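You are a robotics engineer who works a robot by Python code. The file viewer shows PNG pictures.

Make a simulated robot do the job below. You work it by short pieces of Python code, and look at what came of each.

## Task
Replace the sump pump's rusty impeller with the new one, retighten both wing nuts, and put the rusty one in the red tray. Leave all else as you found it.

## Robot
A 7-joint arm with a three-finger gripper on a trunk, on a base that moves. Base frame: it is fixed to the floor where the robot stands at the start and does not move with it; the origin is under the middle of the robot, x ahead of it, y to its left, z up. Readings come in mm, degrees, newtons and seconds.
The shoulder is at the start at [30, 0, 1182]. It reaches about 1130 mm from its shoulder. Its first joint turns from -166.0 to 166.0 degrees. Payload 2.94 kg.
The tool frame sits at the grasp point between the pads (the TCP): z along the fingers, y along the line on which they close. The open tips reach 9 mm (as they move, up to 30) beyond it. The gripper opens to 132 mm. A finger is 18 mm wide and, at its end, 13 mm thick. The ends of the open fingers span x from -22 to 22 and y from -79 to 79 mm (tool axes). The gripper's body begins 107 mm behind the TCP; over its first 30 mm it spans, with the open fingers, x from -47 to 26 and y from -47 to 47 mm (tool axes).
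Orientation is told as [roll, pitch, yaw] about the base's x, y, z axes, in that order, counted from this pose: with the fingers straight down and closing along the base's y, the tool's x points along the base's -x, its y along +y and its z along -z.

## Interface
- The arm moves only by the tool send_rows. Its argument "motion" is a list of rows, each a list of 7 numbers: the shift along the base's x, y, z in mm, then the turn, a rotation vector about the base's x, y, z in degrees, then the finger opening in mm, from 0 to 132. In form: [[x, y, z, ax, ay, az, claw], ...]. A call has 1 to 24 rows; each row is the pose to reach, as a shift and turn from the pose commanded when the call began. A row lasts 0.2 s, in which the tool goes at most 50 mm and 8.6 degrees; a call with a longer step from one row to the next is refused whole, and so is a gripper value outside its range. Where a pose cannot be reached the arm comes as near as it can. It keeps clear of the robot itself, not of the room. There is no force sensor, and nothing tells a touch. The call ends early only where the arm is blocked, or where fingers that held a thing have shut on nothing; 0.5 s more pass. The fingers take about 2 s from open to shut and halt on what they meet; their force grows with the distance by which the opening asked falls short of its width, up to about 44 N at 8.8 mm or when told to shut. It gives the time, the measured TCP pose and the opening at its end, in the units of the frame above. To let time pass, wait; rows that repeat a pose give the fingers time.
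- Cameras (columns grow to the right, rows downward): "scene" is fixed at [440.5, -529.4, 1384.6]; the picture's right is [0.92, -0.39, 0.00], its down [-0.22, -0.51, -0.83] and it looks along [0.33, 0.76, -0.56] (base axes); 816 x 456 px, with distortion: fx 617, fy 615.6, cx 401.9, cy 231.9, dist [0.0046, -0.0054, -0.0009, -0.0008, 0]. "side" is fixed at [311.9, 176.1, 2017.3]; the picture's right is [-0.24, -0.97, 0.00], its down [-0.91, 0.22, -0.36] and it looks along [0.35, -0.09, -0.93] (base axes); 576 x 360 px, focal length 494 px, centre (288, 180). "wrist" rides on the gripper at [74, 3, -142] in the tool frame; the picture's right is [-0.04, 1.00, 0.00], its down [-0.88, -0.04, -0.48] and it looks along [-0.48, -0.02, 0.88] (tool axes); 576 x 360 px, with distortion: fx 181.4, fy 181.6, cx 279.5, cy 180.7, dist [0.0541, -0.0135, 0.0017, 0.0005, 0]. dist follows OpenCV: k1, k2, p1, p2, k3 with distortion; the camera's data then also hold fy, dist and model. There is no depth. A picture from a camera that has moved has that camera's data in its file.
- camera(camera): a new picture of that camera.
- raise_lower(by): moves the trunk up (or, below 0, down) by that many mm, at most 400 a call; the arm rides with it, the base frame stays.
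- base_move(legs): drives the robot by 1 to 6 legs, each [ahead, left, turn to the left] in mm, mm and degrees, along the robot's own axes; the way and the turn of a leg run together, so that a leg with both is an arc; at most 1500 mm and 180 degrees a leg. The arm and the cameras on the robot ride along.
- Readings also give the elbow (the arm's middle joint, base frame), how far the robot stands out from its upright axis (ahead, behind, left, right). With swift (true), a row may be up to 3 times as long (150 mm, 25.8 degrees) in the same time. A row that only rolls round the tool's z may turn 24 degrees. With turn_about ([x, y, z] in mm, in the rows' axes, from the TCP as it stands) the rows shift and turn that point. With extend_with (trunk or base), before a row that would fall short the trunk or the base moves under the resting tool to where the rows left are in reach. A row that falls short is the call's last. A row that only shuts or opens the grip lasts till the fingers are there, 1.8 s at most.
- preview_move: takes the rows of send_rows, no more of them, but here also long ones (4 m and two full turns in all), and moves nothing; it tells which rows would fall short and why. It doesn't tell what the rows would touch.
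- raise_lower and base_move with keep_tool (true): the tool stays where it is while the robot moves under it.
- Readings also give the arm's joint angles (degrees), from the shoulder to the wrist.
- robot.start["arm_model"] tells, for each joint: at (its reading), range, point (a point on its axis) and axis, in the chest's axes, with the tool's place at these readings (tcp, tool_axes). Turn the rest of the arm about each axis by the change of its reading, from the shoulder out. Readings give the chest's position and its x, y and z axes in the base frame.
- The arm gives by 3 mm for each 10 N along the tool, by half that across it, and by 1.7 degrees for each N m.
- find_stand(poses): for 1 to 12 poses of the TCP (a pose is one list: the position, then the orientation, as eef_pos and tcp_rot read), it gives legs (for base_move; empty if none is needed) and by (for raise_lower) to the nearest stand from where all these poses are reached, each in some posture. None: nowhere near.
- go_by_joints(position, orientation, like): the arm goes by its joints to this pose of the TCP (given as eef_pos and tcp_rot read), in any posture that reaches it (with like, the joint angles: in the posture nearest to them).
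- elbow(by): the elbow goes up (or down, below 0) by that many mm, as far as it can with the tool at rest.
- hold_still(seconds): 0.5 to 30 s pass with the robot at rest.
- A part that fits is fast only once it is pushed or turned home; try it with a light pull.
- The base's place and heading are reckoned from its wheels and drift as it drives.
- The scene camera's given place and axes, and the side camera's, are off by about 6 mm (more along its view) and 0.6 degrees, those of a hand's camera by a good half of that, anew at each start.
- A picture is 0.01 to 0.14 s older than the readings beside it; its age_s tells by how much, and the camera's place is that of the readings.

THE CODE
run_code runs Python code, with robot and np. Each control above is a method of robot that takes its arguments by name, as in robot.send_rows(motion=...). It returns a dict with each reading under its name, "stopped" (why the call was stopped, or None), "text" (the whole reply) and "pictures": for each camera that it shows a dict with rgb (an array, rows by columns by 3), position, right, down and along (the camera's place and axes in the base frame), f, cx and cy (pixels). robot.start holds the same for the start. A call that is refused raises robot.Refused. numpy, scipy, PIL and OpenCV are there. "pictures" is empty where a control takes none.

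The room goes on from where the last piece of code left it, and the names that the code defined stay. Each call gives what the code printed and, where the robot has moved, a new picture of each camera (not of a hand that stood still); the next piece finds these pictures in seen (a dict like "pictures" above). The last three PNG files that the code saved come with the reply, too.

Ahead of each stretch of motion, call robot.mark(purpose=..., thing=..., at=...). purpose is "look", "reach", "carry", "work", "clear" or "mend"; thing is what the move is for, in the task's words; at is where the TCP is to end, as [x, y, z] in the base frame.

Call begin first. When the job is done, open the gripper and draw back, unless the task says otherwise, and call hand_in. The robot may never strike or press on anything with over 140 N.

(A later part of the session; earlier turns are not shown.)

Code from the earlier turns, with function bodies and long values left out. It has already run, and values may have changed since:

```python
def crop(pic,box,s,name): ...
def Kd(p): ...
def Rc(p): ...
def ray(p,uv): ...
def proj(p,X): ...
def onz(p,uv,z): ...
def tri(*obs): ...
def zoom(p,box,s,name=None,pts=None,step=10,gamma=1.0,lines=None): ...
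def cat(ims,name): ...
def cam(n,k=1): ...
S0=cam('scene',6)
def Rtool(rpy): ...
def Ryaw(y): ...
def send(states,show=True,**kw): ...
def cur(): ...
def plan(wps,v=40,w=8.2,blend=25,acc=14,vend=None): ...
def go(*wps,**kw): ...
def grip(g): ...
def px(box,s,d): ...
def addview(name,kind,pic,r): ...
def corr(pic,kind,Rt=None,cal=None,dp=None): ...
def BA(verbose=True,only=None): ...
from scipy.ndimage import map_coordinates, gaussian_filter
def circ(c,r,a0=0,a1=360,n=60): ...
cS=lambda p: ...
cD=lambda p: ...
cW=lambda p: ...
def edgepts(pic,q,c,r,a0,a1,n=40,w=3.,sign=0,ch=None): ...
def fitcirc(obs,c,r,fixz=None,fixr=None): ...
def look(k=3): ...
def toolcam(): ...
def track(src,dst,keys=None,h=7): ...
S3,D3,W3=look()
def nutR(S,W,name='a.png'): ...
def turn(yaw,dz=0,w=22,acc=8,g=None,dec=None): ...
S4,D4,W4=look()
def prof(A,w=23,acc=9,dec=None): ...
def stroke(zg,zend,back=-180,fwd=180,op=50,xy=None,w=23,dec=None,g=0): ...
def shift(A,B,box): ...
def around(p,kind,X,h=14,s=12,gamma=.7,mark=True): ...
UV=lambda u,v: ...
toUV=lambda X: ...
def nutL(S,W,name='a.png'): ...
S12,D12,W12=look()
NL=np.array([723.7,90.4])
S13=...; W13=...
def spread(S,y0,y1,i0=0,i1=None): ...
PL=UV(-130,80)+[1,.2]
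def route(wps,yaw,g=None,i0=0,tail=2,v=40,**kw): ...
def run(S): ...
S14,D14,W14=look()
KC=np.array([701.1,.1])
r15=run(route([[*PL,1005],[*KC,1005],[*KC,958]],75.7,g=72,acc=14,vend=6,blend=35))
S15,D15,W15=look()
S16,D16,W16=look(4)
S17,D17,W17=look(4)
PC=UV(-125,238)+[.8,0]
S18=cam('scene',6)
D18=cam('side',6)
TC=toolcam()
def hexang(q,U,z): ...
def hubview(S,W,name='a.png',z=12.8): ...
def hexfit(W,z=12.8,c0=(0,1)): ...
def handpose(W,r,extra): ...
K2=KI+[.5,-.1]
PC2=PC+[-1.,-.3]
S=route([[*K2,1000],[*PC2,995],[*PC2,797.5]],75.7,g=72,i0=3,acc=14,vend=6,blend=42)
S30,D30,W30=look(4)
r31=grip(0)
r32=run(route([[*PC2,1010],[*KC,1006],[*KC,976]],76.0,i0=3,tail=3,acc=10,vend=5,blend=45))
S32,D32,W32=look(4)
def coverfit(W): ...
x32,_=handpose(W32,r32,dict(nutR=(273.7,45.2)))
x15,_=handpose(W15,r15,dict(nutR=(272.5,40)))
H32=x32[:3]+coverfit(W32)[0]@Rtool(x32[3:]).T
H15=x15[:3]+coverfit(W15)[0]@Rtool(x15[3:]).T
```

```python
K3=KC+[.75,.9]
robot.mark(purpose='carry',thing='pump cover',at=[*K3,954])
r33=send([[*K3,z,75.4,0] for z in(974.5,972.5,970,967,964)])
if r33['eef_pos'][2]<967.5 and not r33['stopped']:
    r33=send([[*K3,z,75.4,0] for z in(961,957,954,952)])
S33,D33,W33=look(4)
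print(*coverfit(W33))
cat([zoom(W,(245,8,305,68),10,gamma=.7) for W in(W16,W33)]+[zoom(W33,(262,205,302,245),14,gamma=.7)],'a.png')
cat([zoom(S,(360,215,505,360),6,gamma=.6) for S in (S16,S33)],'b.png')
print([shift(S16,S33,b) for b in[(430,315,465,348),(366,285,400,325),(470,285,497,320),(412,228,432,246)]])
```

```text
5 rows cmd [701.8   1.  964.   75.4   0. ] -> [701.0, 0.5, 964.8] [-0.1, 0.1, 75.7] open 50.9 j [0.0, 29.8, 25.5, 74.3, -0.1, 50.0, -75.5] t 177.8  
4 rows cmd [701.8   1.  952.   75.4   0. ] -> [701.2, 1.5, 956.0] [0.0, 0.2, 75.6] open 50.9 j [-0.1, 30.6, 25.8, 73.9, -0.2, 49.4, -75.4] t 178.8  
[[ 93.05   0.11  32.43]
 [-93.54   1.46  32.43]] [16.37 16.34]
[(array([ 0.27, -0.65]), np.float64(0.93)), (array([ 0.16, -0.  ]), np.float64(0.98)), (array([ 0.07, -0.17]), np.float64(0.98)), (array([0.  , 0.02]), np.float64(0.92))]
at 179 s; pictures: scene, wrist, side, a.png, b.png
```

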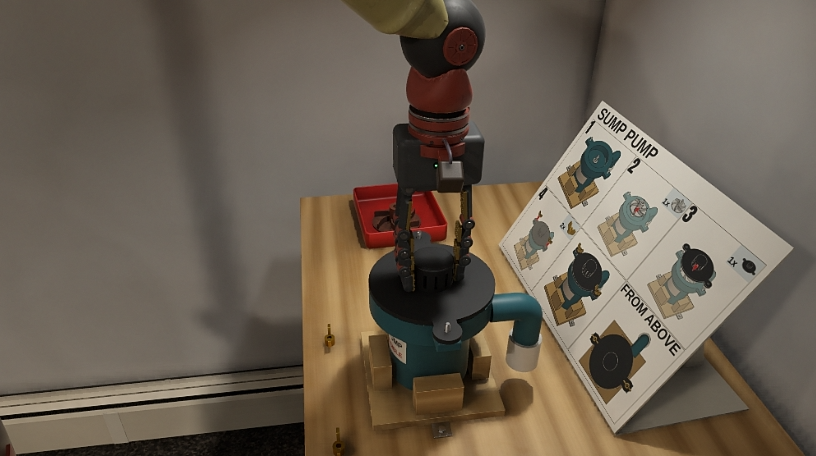

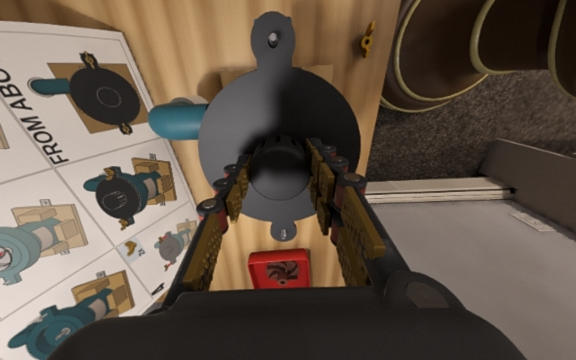

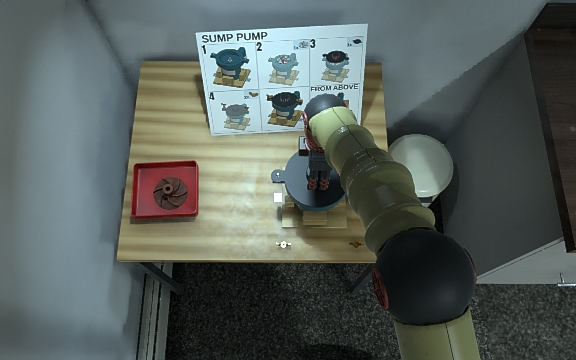

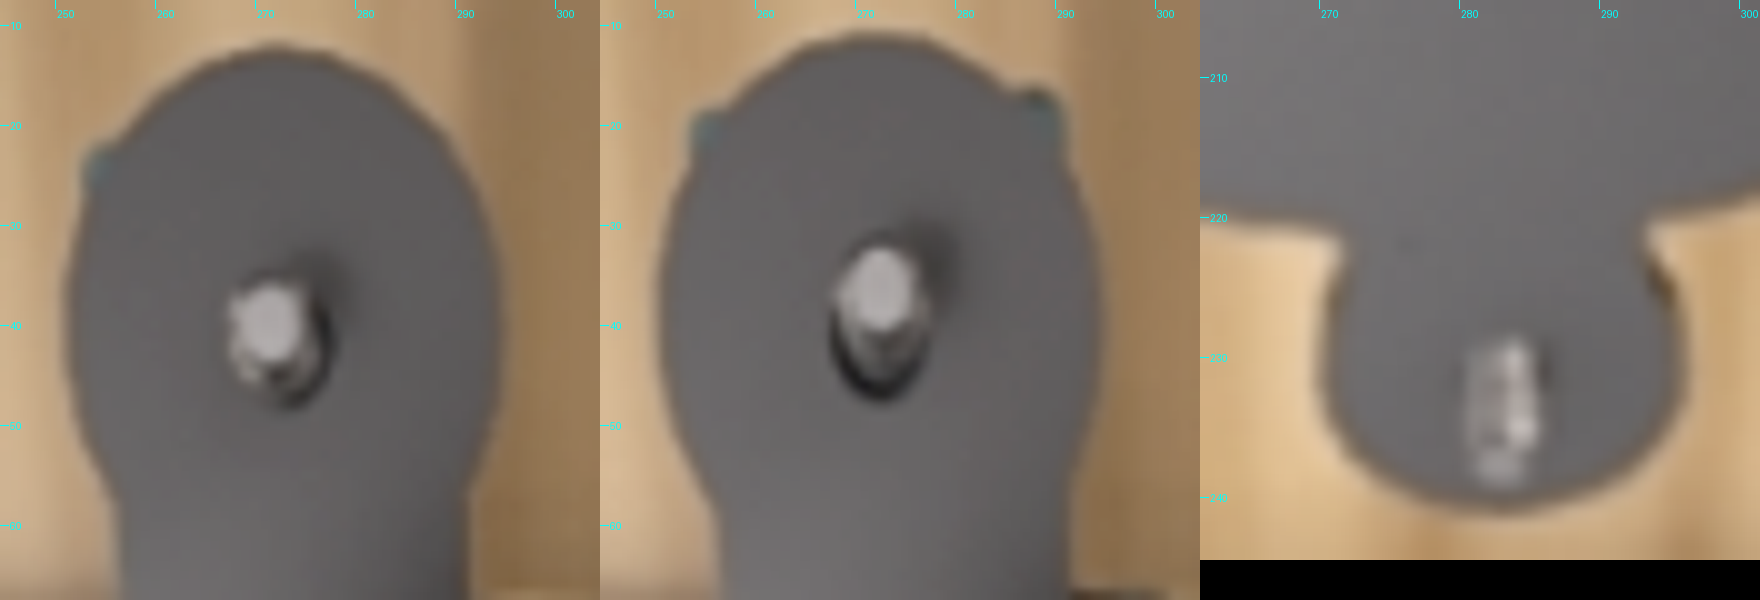

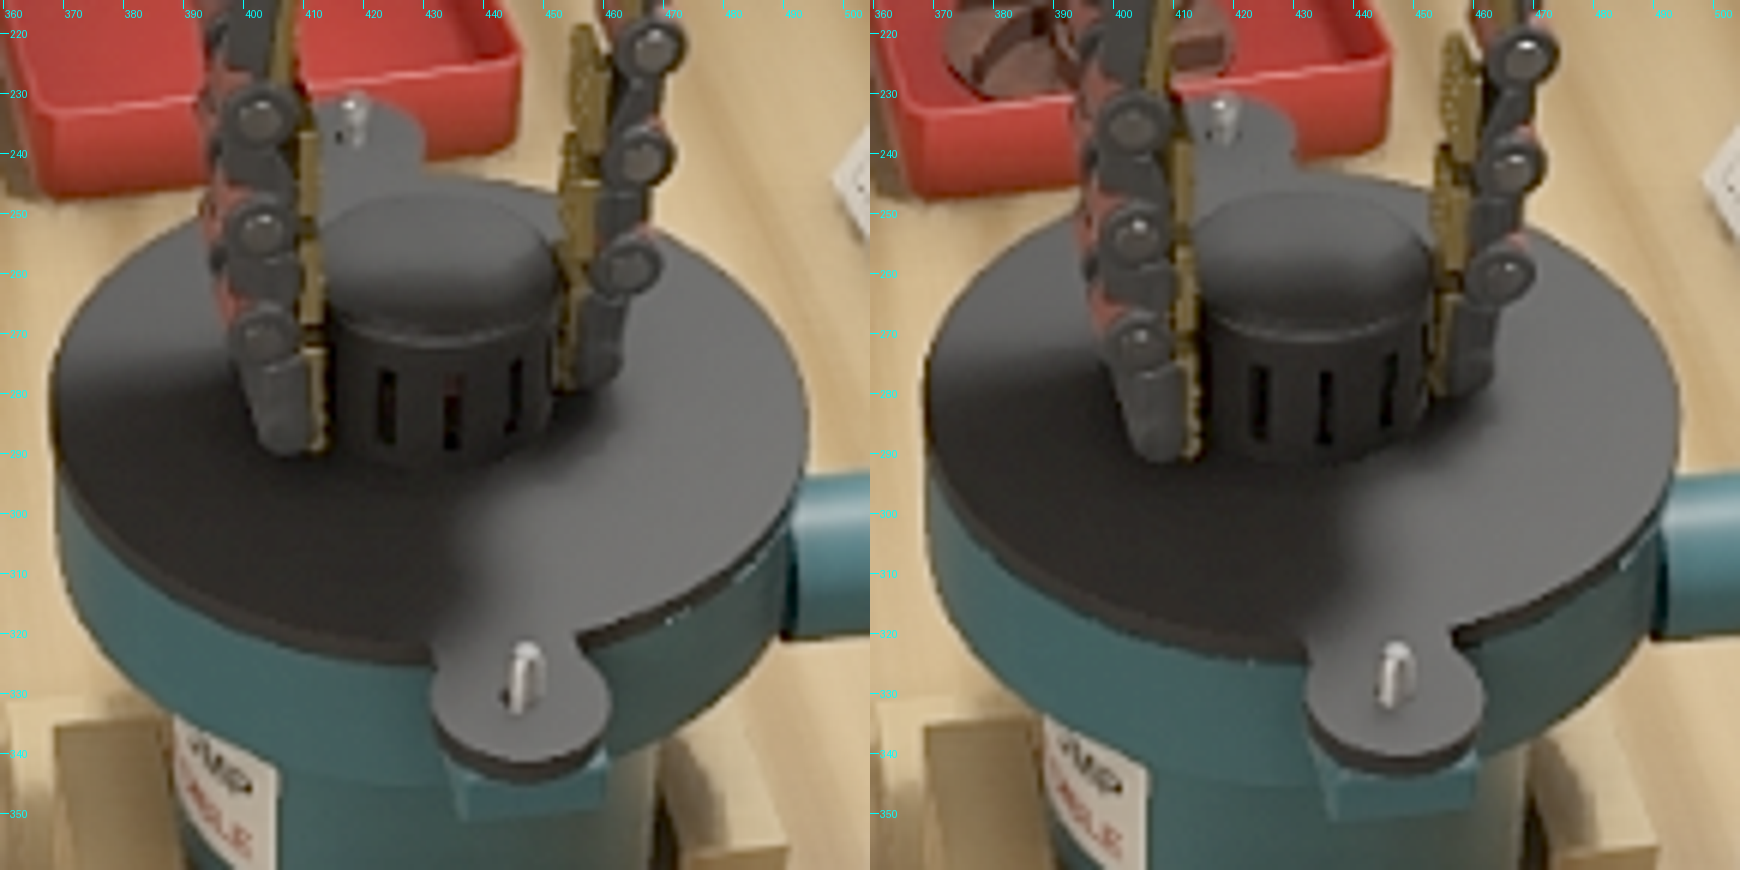

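```python
robot.mark(purpose='clear',thing='pump cover',at=[*K3,1005])
send([[*K3,955,75.4,0],[*K3,955,75.4,70]])
robot.mark(purpose='reach',thing='left wing nut',at=[*PL,790])
S=route([[*K3,1008],[*PL,1003],[*PL,790]],75.7,g=34,acc=14,vend=6,blend=35)
for s in S[:3]: s[4]=70
r34=run(S)
S34,D34,W34=look(4)
print([shift(S14,S34,b) for b in[(430,315,465,348),(368,285,400,325),(470,285,497,320),(405,228,432,246),(408,250,455,295)]])
cat([zoom(S,(360,215,505,360),6,gamma=.6) for S in (S14,S34)],'b.png')
cat([zoom(S34,(290,288,370,368),10,gamma=.6),zoom(W34,(240,130,320,210),10,gamma=.7,pts=proj(TC,[0,0,22]))],'a.png')
```

```text
2 rows cmd [701.8   1.  955.   75.4  70. ] -> [700.1, 1.4, 955.0] [0.0, -0.3, 75.7] open 70.2 j [0.1, 30.3, 26.0, 74.3, 0.4, 49.0, -76.0] t 180.0  
15 rows cmd [595.2 109.5 790.   75.7  34. ] -> [593.3, 109.0, 790.8] [-0.2, 0.1, 75.6] open 34.0 j [-10.9, 31.7, 37.9, 83.0, 0.1, 26.9, -64.8] t 183.4  
[(array([-0.04, -0.47]), np.float64(0.97)), (array([-0.02, -0.24]), np.float64(0.99)), (array([-0.19, -0.4 ]), np.float64(0.97)), (array([-0.,  0.]), np.float64(0.94)), (array([-0.15, -0.52]), np.float64(0.99))]
at 183 s; pictures: scene, wrist, side, b.png, a.png
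```

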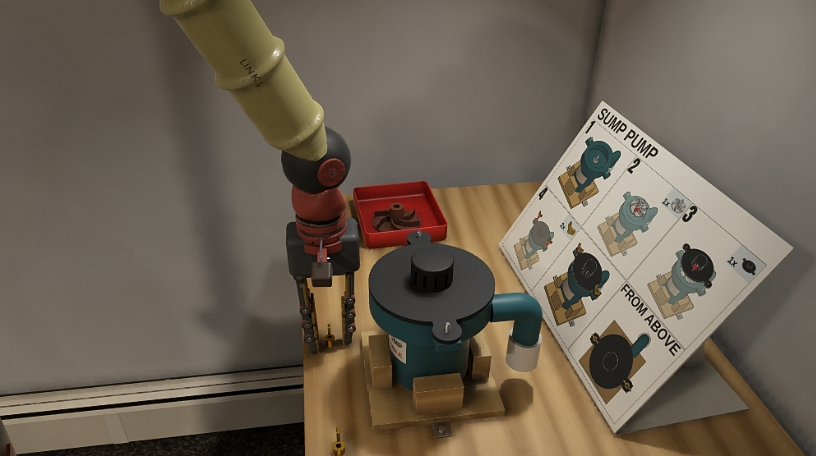

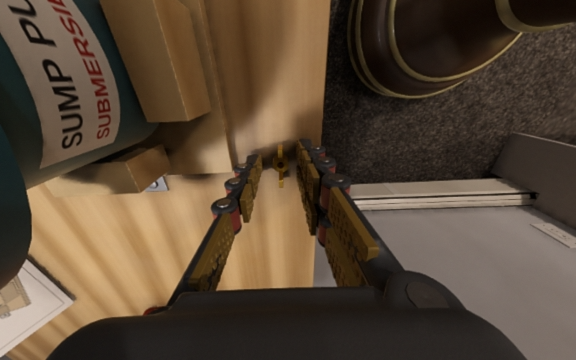

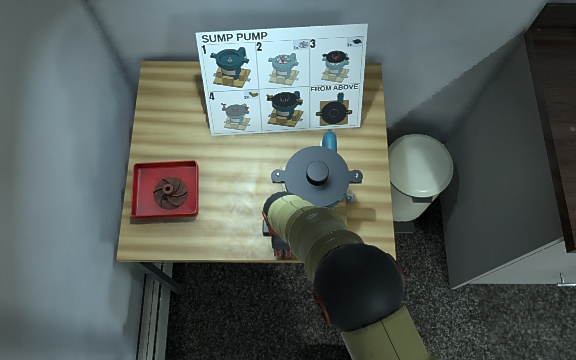

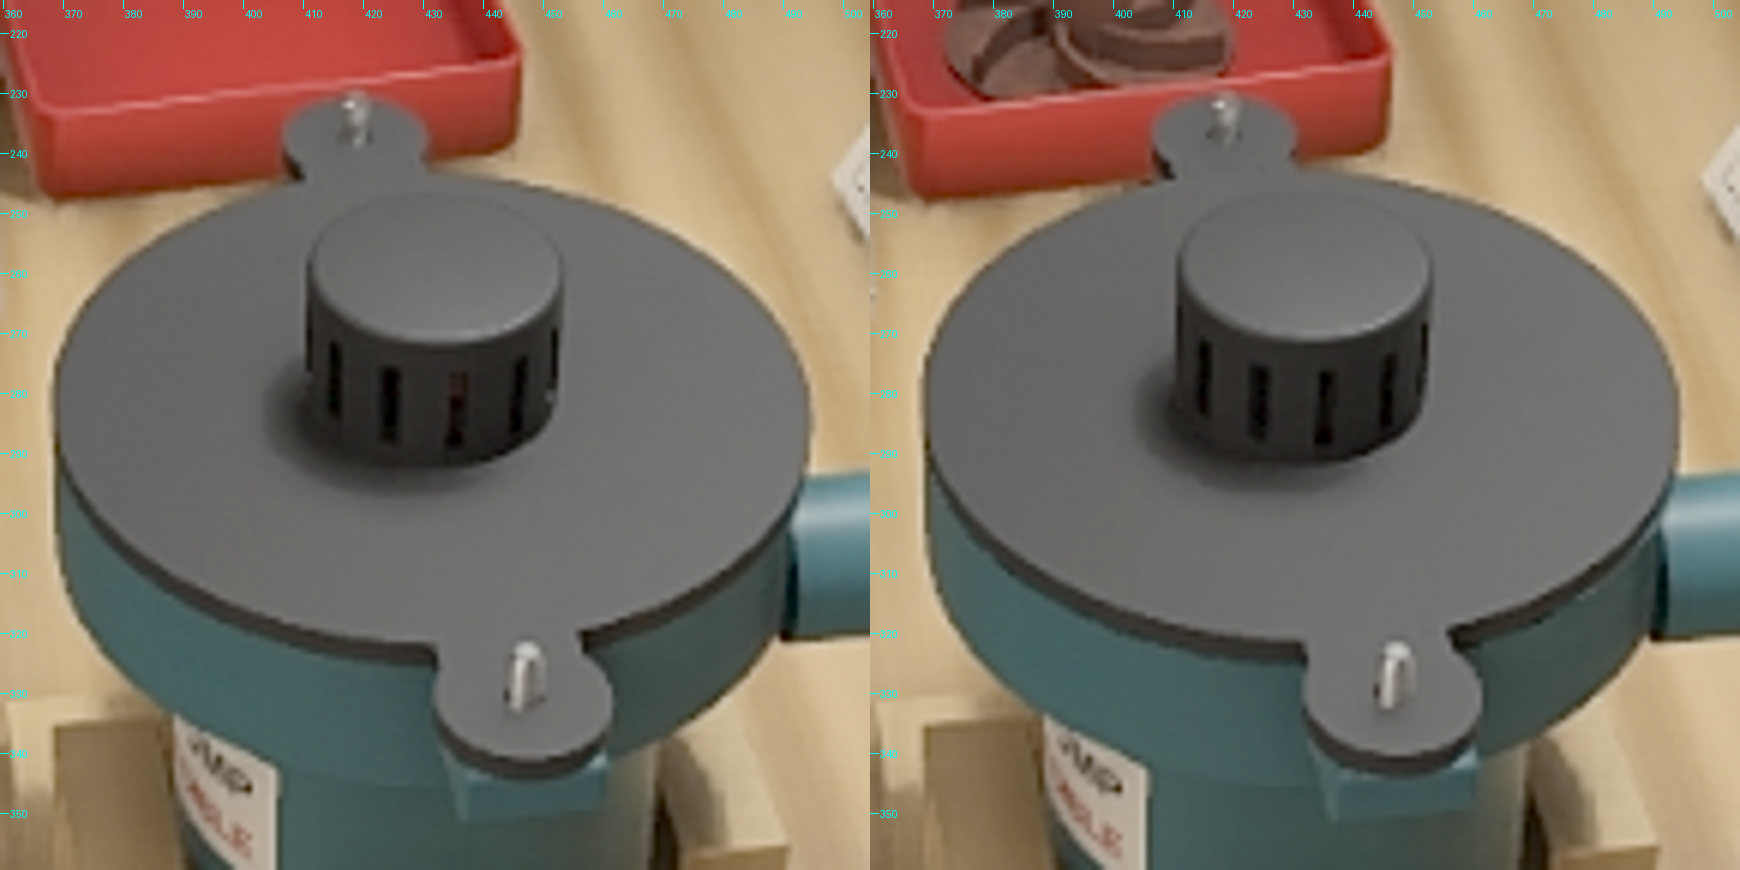

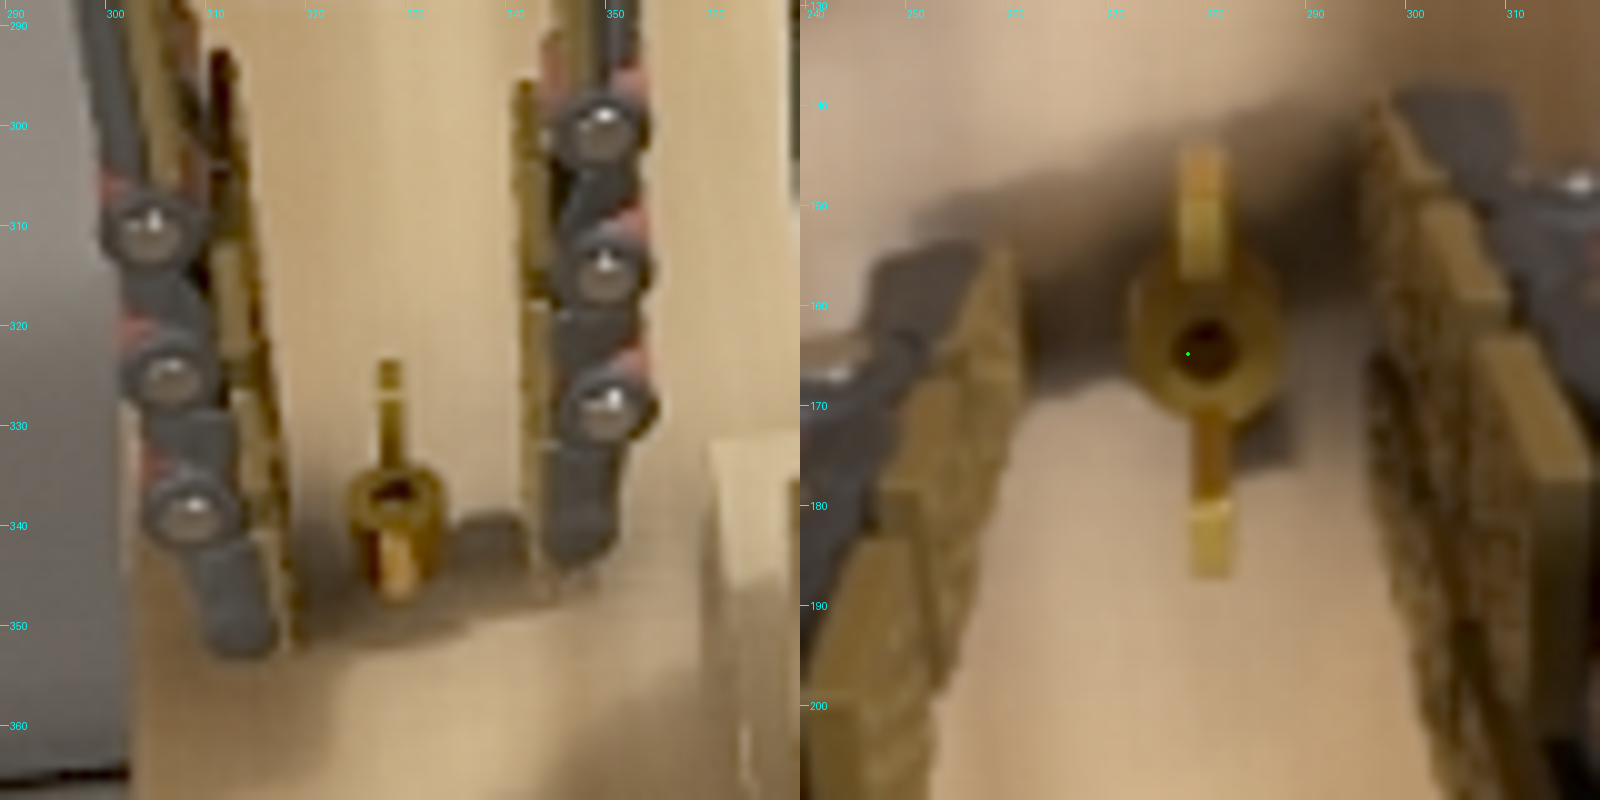

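```python
print('cover shift side',shift(D14,D34,(300,158,335,190)))
r35=grip(0)
assert abs(r35['opening']-13.2)<1.2
robot.mark(purpose='carry',thing='left wing nut',at=[*NL,970.5])
r36=run(route([[*PL,998],[*NL,994],[*NL,970.5]],175,i0=4,tail=2,acc=10,vend=5,blend=40))
S36,D36,W36=look(4)
nutL(S36,W36)
cat([zoom(W,(435,152,485,202),12,gamma=.7) for W in(W12,W13,W36)],'b.png')
cat([zoom(W,(255,105,305,195),11,gamma=.7) for W in(W12,W13,W36)],'c.png')
```

```text
cover shift side (array([-0.46,  0.01]), np.float64(0.99))
1 rows cmd [595.2 109.5 790.   75.7   0. ] -> [592.5, 109.7, 790.3] [-0.1, 0.1, 75.6] open 13.3 j [-10.9, 31.7, 37.9, 83.1, 0.0, 27.0, -64.7] t 184.8  
18 rows cmd [723.7  90.4 970.5 175.    0. ] -> [722.5, 90.9, 969.9] [0.0, -0.4, 175.1] open 13.3 j [-7.4, 33.6, 23.6, 69.0, 0.1, 53.8, -167.8] t 188.9
at 189 s; pictures: scene, wrist, side, a.png, b.png, c.png
```

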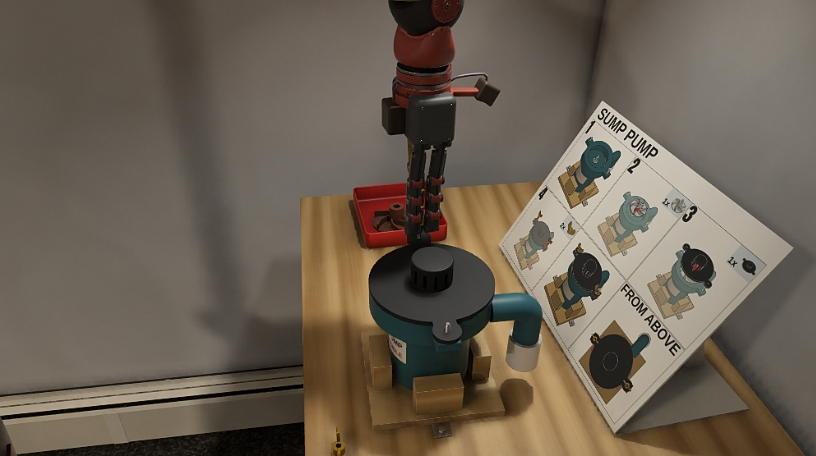

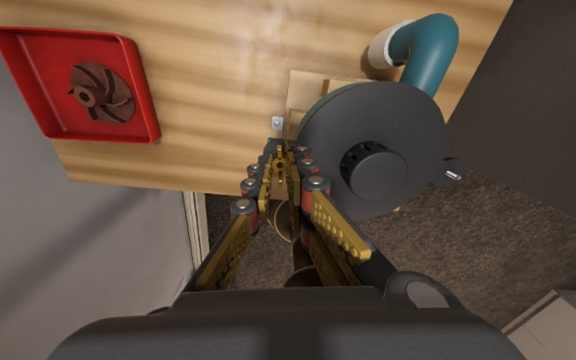

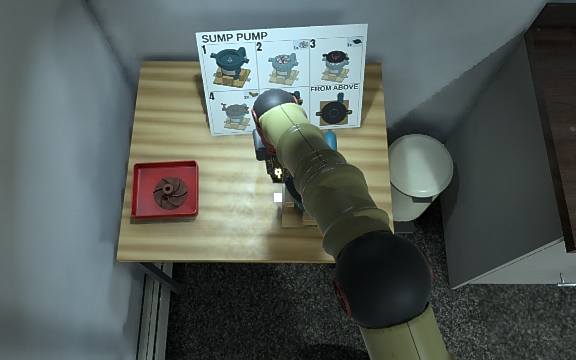

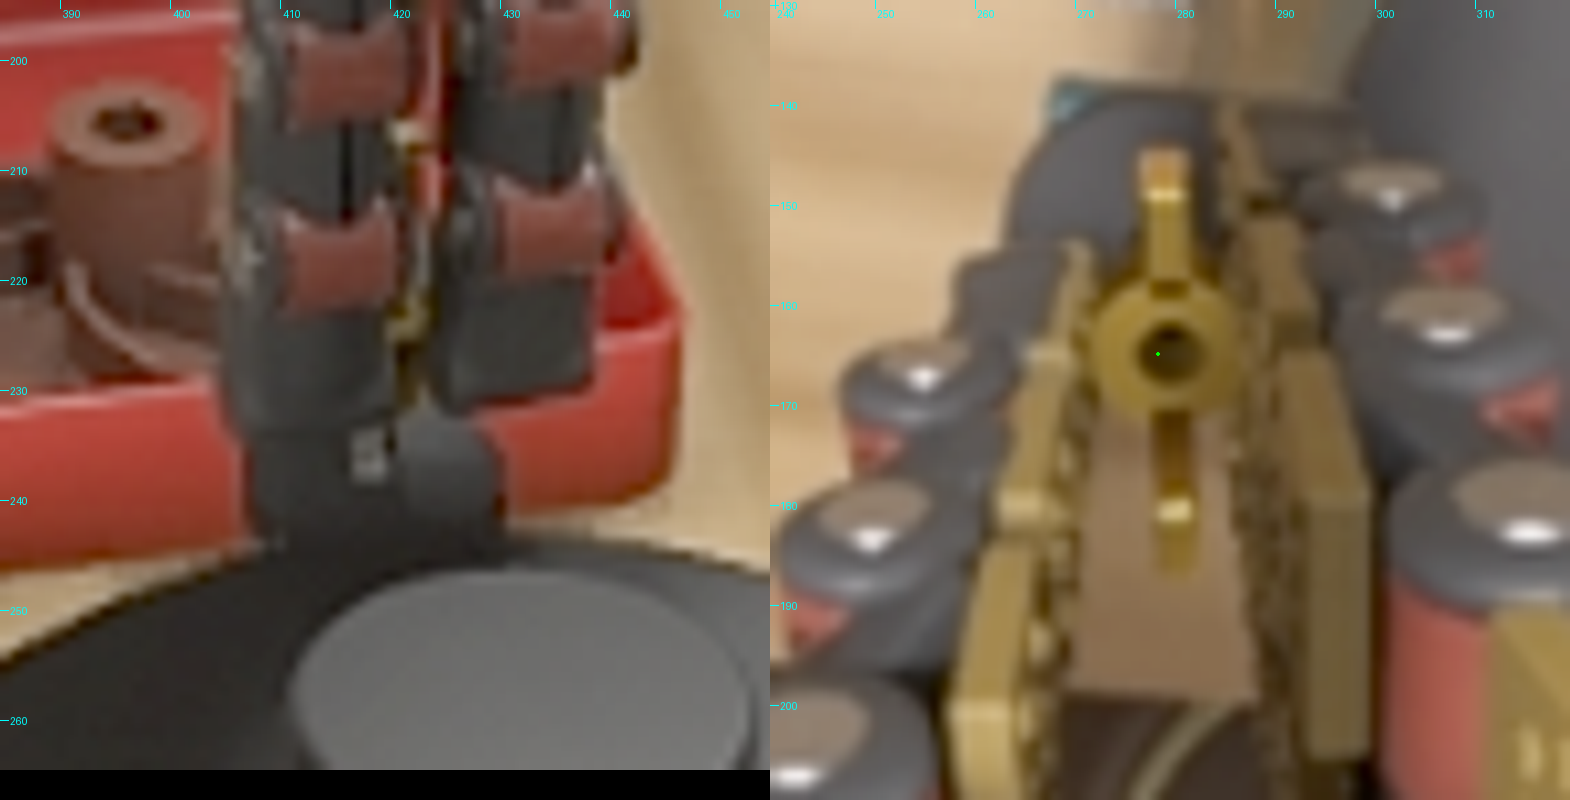

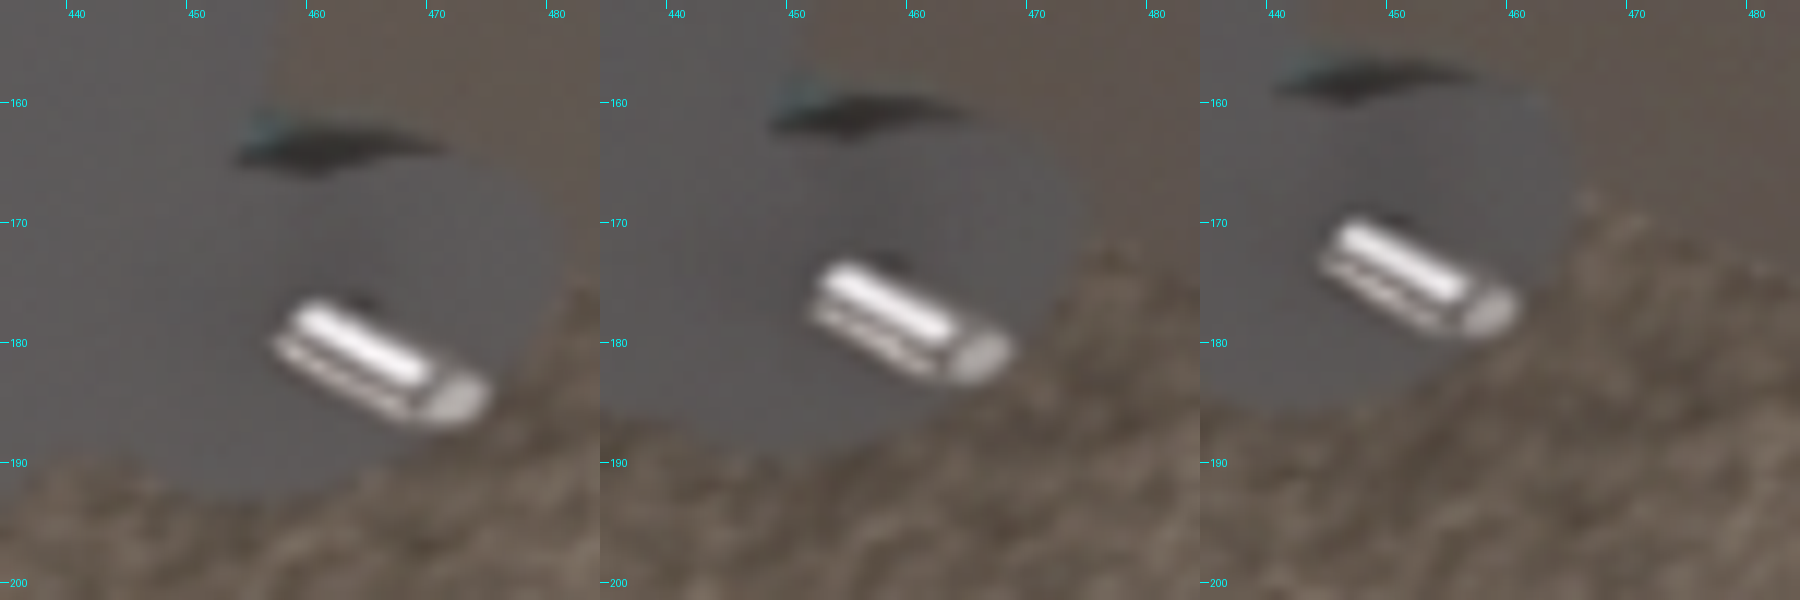

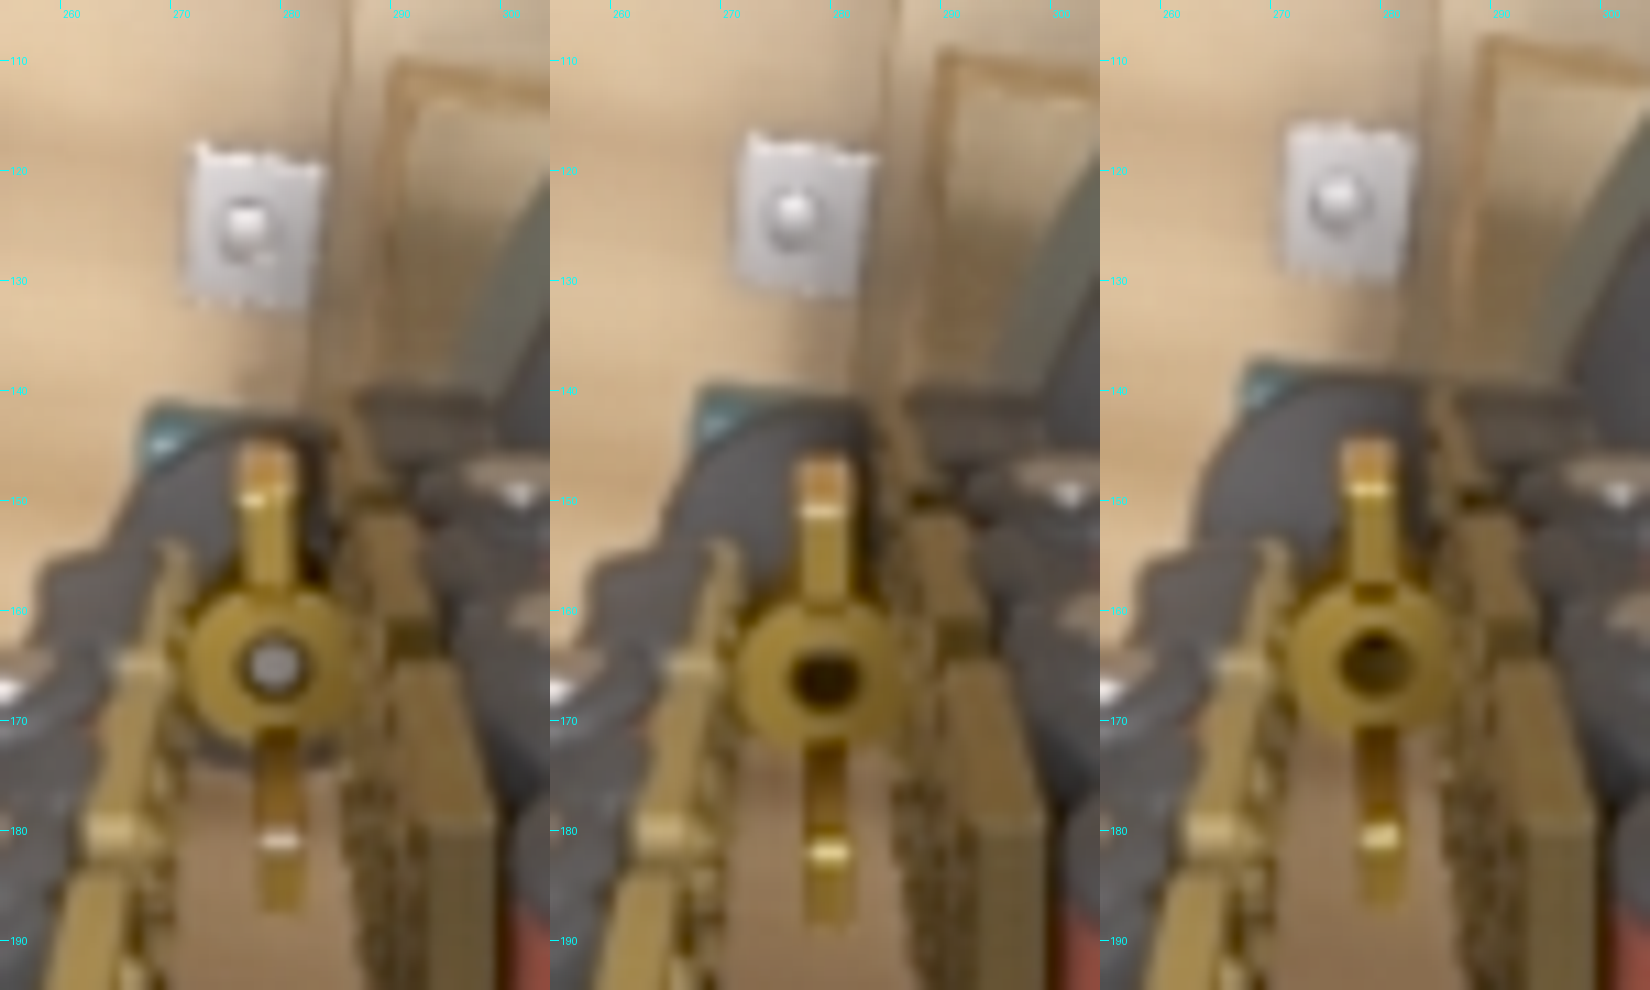

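```python
robot.mark(purpose='carry',thing='left wing nut',at=[*NL,958])
r37=send([[*NL,z,175,0] for z in(968.5,966.5,964,961.5,959.5,958)])
S37,D37,W37=look(4)
nutL(S37,W37,'a.png');d=shift(S13,S37,(400,195,445,238));print(d,shift(S12,S37,(400,195,445,238)))
if r37['eef_pos'][2]<962.5 and not r37['stopped']:
    robot.mark(purpose='work',thing='left wing nut',at=[*NL,957.2])
    r38=turn(-159,dz=-.8,w=20,acc=7)
    S38,D38,W38=look(4);nutL(S38,W38,'b.png')
```

```text
6 rows cmd [723.7  90.4 958.  175.    0. ] -> [722.8, 91.1, 960.8] [0.1, -0.3, 175.0] open 13.3 j [-7.4, 34.3, 23.9, 68.7, 0.0, 53.1, -167.6] t 190.3  
(array([-0.02,  1.21]), np.float64(0.87)) (array([ 0.24, -2.5 ]), np.float64(0.79))
19 rows cmd [ 723.7   90.4  957.2 -159.     0. ] -> [722.1, 90.3, 960.0] [-0.1, -0.1, -159.0] open 13.3 j [-7.4, 34.4, 24.2, 68.4, 0.1, 53.0, 166.2] t 194.5
at 194 s; pictures: scene, wrist, side, a.png, b.png
```

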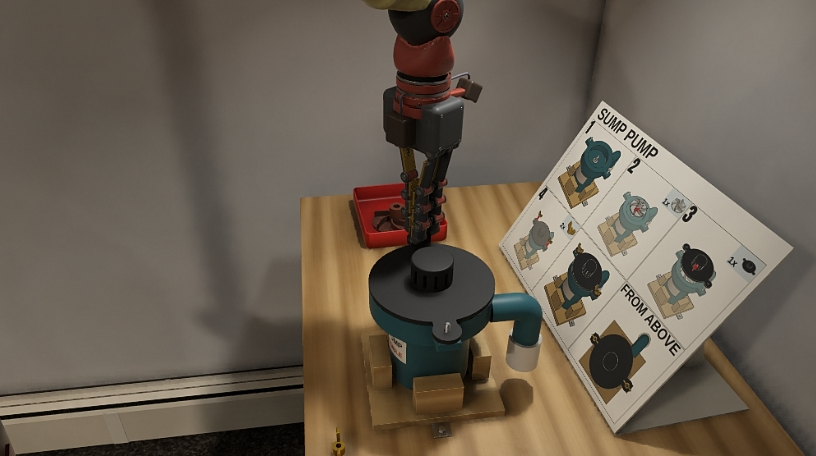

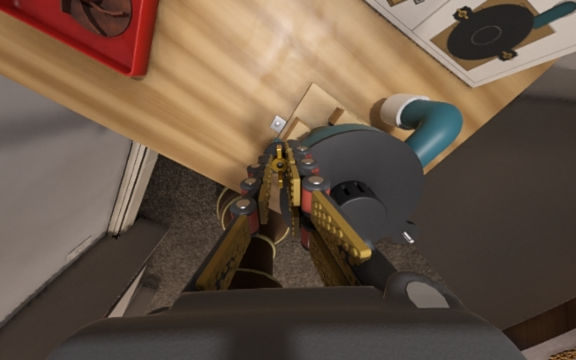

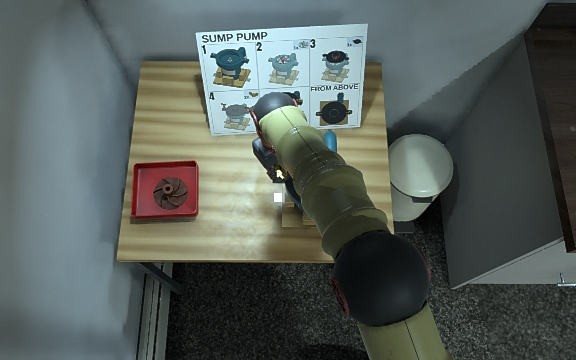

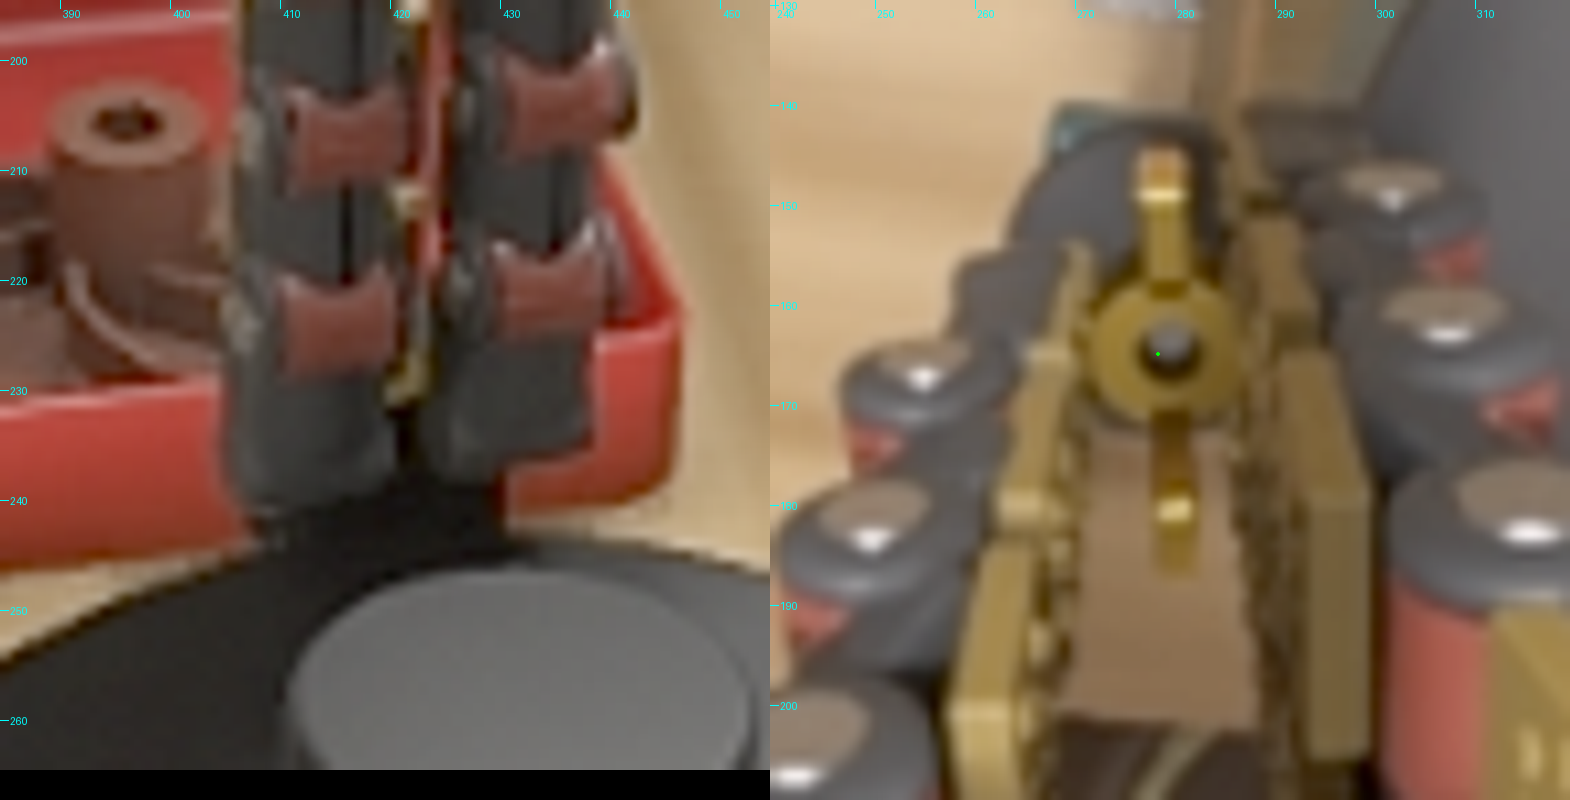

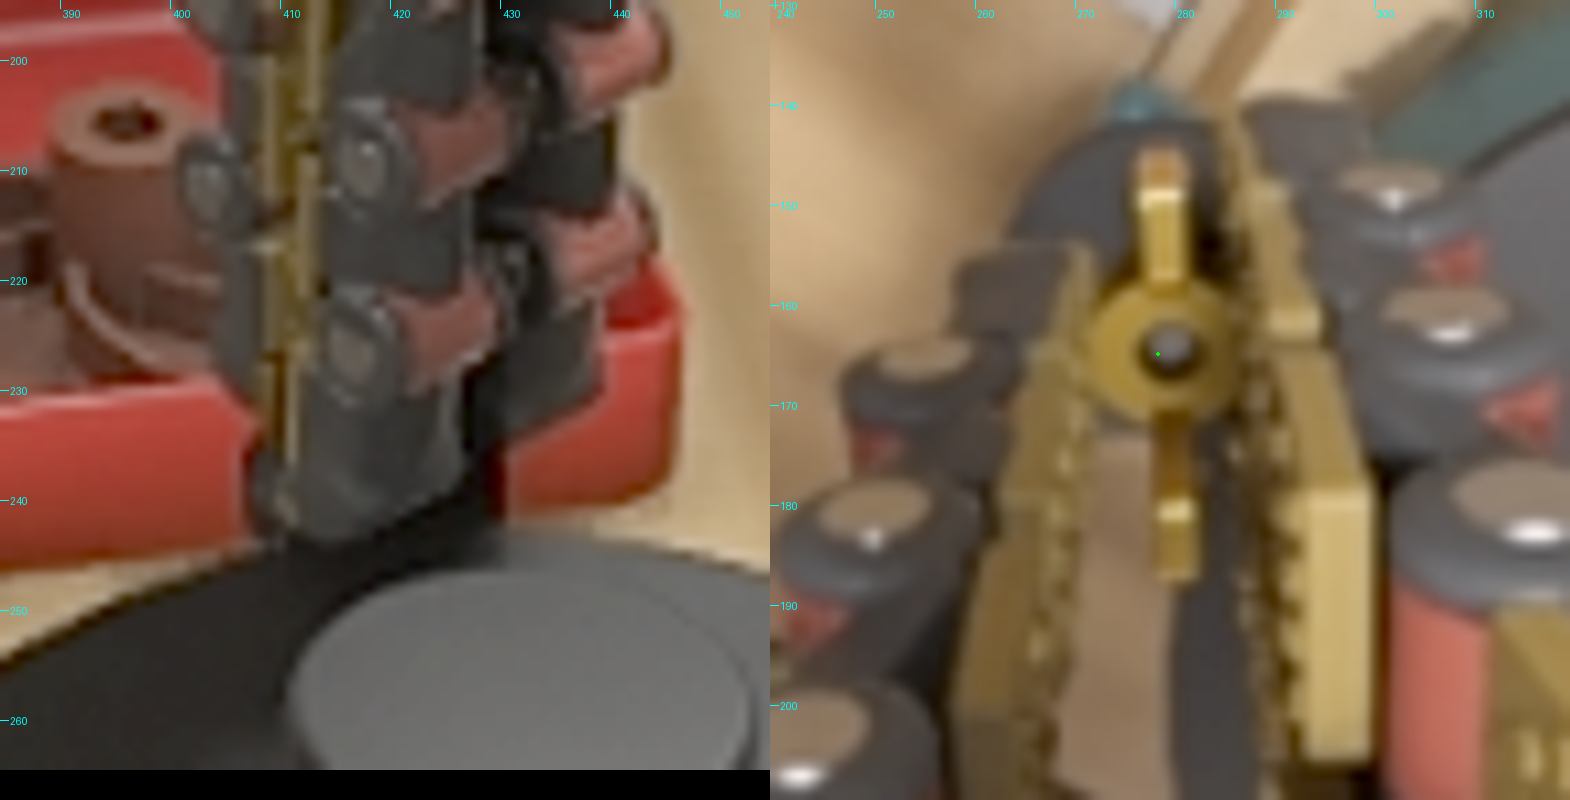

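```python
def wingang(W,ref=None):
    """angle of the wings in the tool frame (deg, about tool z)"""
    a=W['rgb'].astype(float);y=(a[...,0]+a[...,1])/2-a[...,2];sat=y/(a.max(2)+15)
    best=[]
    for th in np.arange(-30,30.1,.5):
        c,s=np.cos(np.radians(th)),np.sin(np.radians(th));tot=0
        for rr,z in[(-13.5,11),(-15.5,11),(-17.5,11)]:
            def val(o):
                p=proj(TC,[rr*c-o*s,1+rr*s+o*c,z]);return map_coordinates(sat,p.T[::-1],order=1)[0]
            tot+=val(-1)+val(1)-val(-2.8)-val(2.8)
        best.append((tot,th))
    return max(best)[1],round(max(best)[0],2)
print([wingang(W) for W in(W3,W4,W12,W13,W37,W38)])
zg=959.4;tot=334;WS=[]
for i in range(6):
    zg-=.5;tot+=180
    robot.mark(purpose='work',thing='left wing nut',at=[*NL,zg-.8])
    r=stroke(zg,zg-.8,back=180,fwd=-180,xy=NL,dec=6 if i==5 else None)
    S39,D39,W39=look();WS.append(W39);wa=wingang(W39);print(tot,wa,shift(S38,S39,(400,195,445,238)))
    if r['stopped'] or abs(r['opening']-13.2)>.8 or abs(wa[0])>5: break
nutL(S39,W39)
cat([zoom(W,(264,138,294,195),10,gamma=.7) for W in [W38]+WS],'b.png')
```

```text
[(np.float64(-2.5), np.float64(0.99)), (np.float64(-2.5), np.float64(1.15)), (np.float64(0.5), np.float64(0.9)), (np.float64(1.0), np.float64(0.92)), (np.float64(0.5), np.float64(0.91)), (np.float64(-2.5), np.float64(0.97))]
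22 rows cmd [ 723.7   90.4  958.1 -159.     0. ] -> [722.3, 90.8, 958.1] [-0.2, -0.1, -159.0] open 13.3 j [-7.3, 34.7, 23.2, 69.5, 0.2, 52.5, 166.3] t 201.3  
514 (np.float64(-3.0), np.float64(0.95)) (array([0.2 , 0.66]), np.float64(0.94))
22 rows cmd [ 723.7   90.4  957.6 -159.     0. ] -> [722.7, 90.8, 957.6] [0.0, -0.1, -159.0] open 13.3 j [-7.3, 34.5, 23.7, 69.2, 0.1, 52.5, 166.3] t 207.9  
694 (np.float64(-4.0), np.float64(1.01)) (array([-0.1 ,  1.44]), np.float64(0.91))
22 rows cmd [ 723.7   90.4  957.1 -159.     0. ] -> [722.7, 90.8, 957.7] [0.0, -0.2, -159.1] open 13.3 j [-7.4, 34.5, 24.1, 68.8, 0.0, 52.7, 166.5] t 214.5  
874 (np.float64(-5.0), np.float64(0.97)) (array([-0.13,  1.43]), np.float64(0.91))
22 rows cmd [ 723.7   90.4  956.6 -159.     0. ] -> [722.9, 90.3, 956.5] [-0.2, -0.2, -159.1] open 13.3 j [-7.3, 34.4, 24.4, 68.5, 0.2, 52.7, 166.3] t 221.1  
1054 (np.float64(-4.0), np.float64(0.97)) (array([0.06, 2.32]), np.float64(0.86))
22 rows cmd [ 723.7   90.4  956.1 -159.     0. ] -> [722.5, 90.2, 957.0] [0.0, -0.2, -159.1] open 13.3 j [-7.4, 34.8, 23.5, 69.2, 0.0, 52.5, 166.6] t 227.7  
1234 (np.float64(-5.0), np.float64(0.87)) (array([-0.16,  2.15]), np.float64(0.87))
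23 rows cmd [ 723.7   90.4  955.6 -159.     0. ] -> [722.4, 91.3, 955.7] [-0.2, -0.4, -158.9] open 13.3 j [-7.3, 34.7, 23.9, 68.9, 0.2, 52.6, 166.2] t 234.7  
1414 (np.float64(-5.0), np.float64(0.98)) (array([-0.16,  2.72]), np.float64(0.84))
at 235 s; pictures: scene, wrist, side, a.png
```

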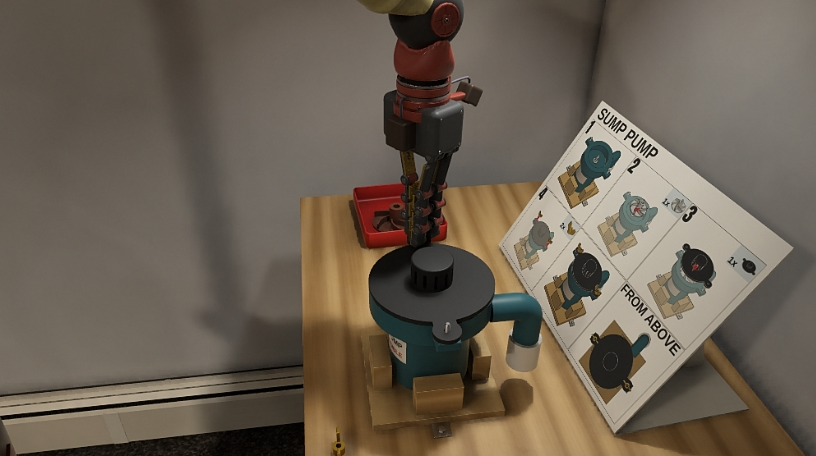

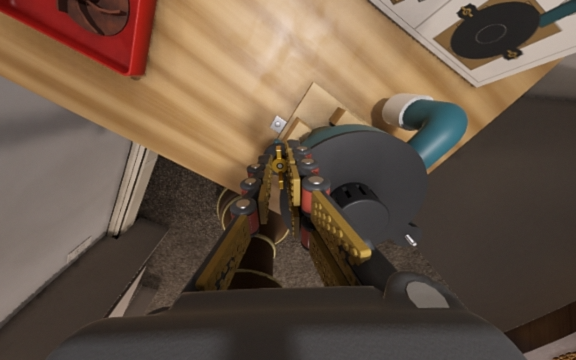

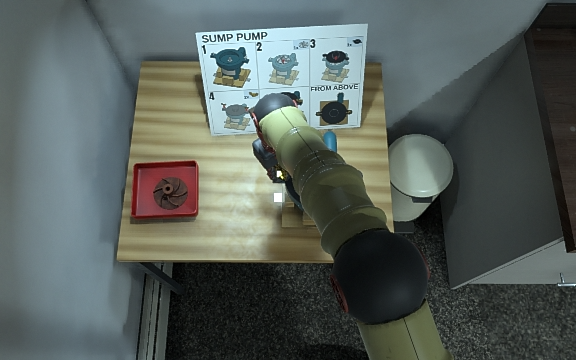

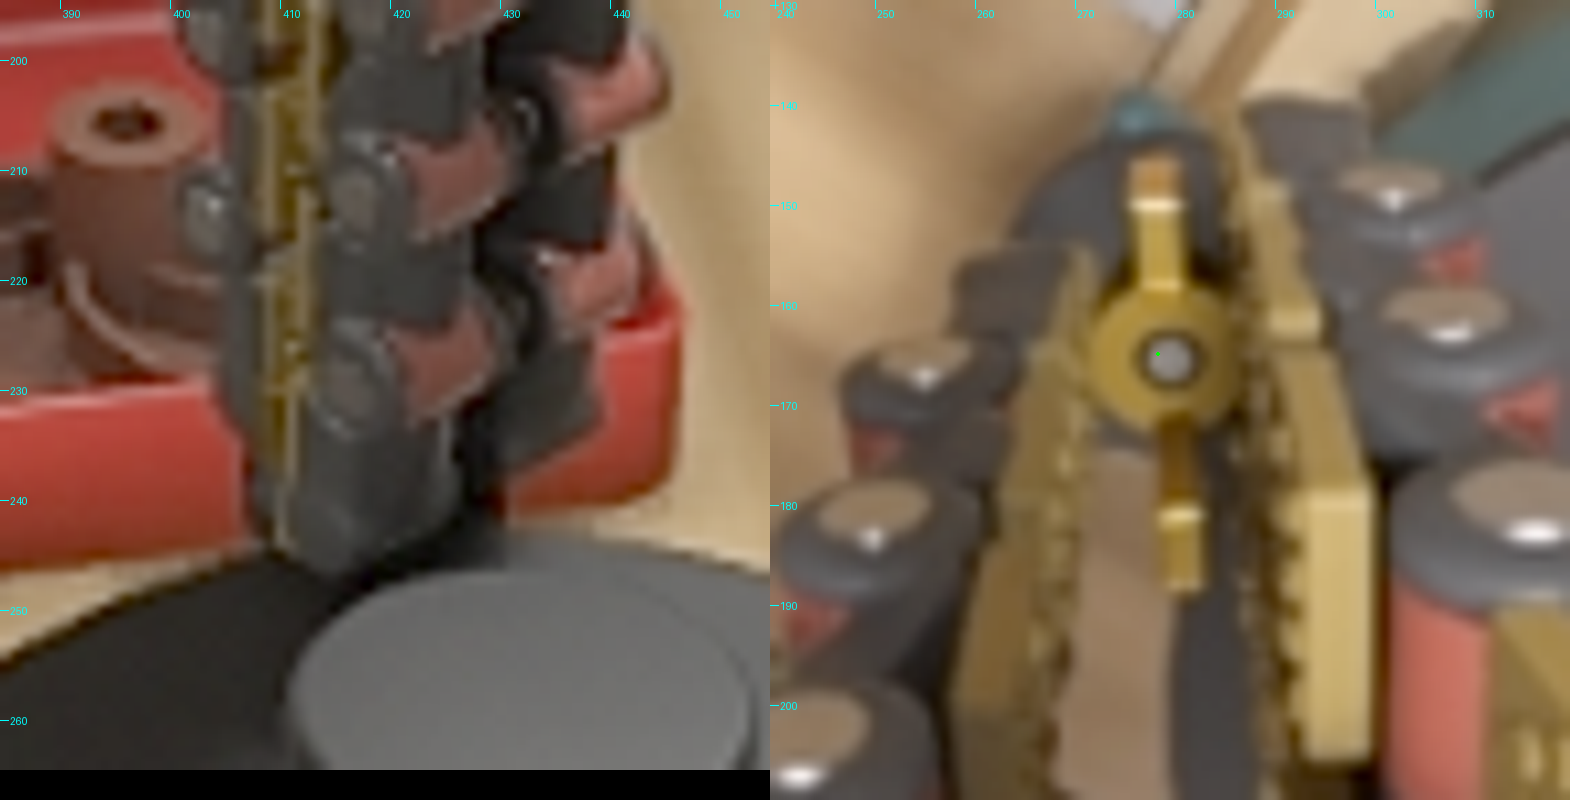

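```python
robot.mark(purpose='work',thing='left wing nut',at=[*NL,956])
r=stroke(956.3,956,back=183,fwd=-42,xy=NL,w=12,dec=5)
S40,D40,W40=look();print(wingang(W40));nutL(S40,W40)
```

```text
17 rows cmd [723.7  90.4 956.  -18.    0. ] -> [721.9, 89.5, 957.5] [-0.3, -0.1, -17.8] open 13.3 j [-7.4, 35.2, 22.2, 70.2, -0.4, 52.1, 25.5] t 240.7  
(np.float64(-30.0), np.float64(0.56))
at 241 s; pictures: scene, wrist, side, a.png
```

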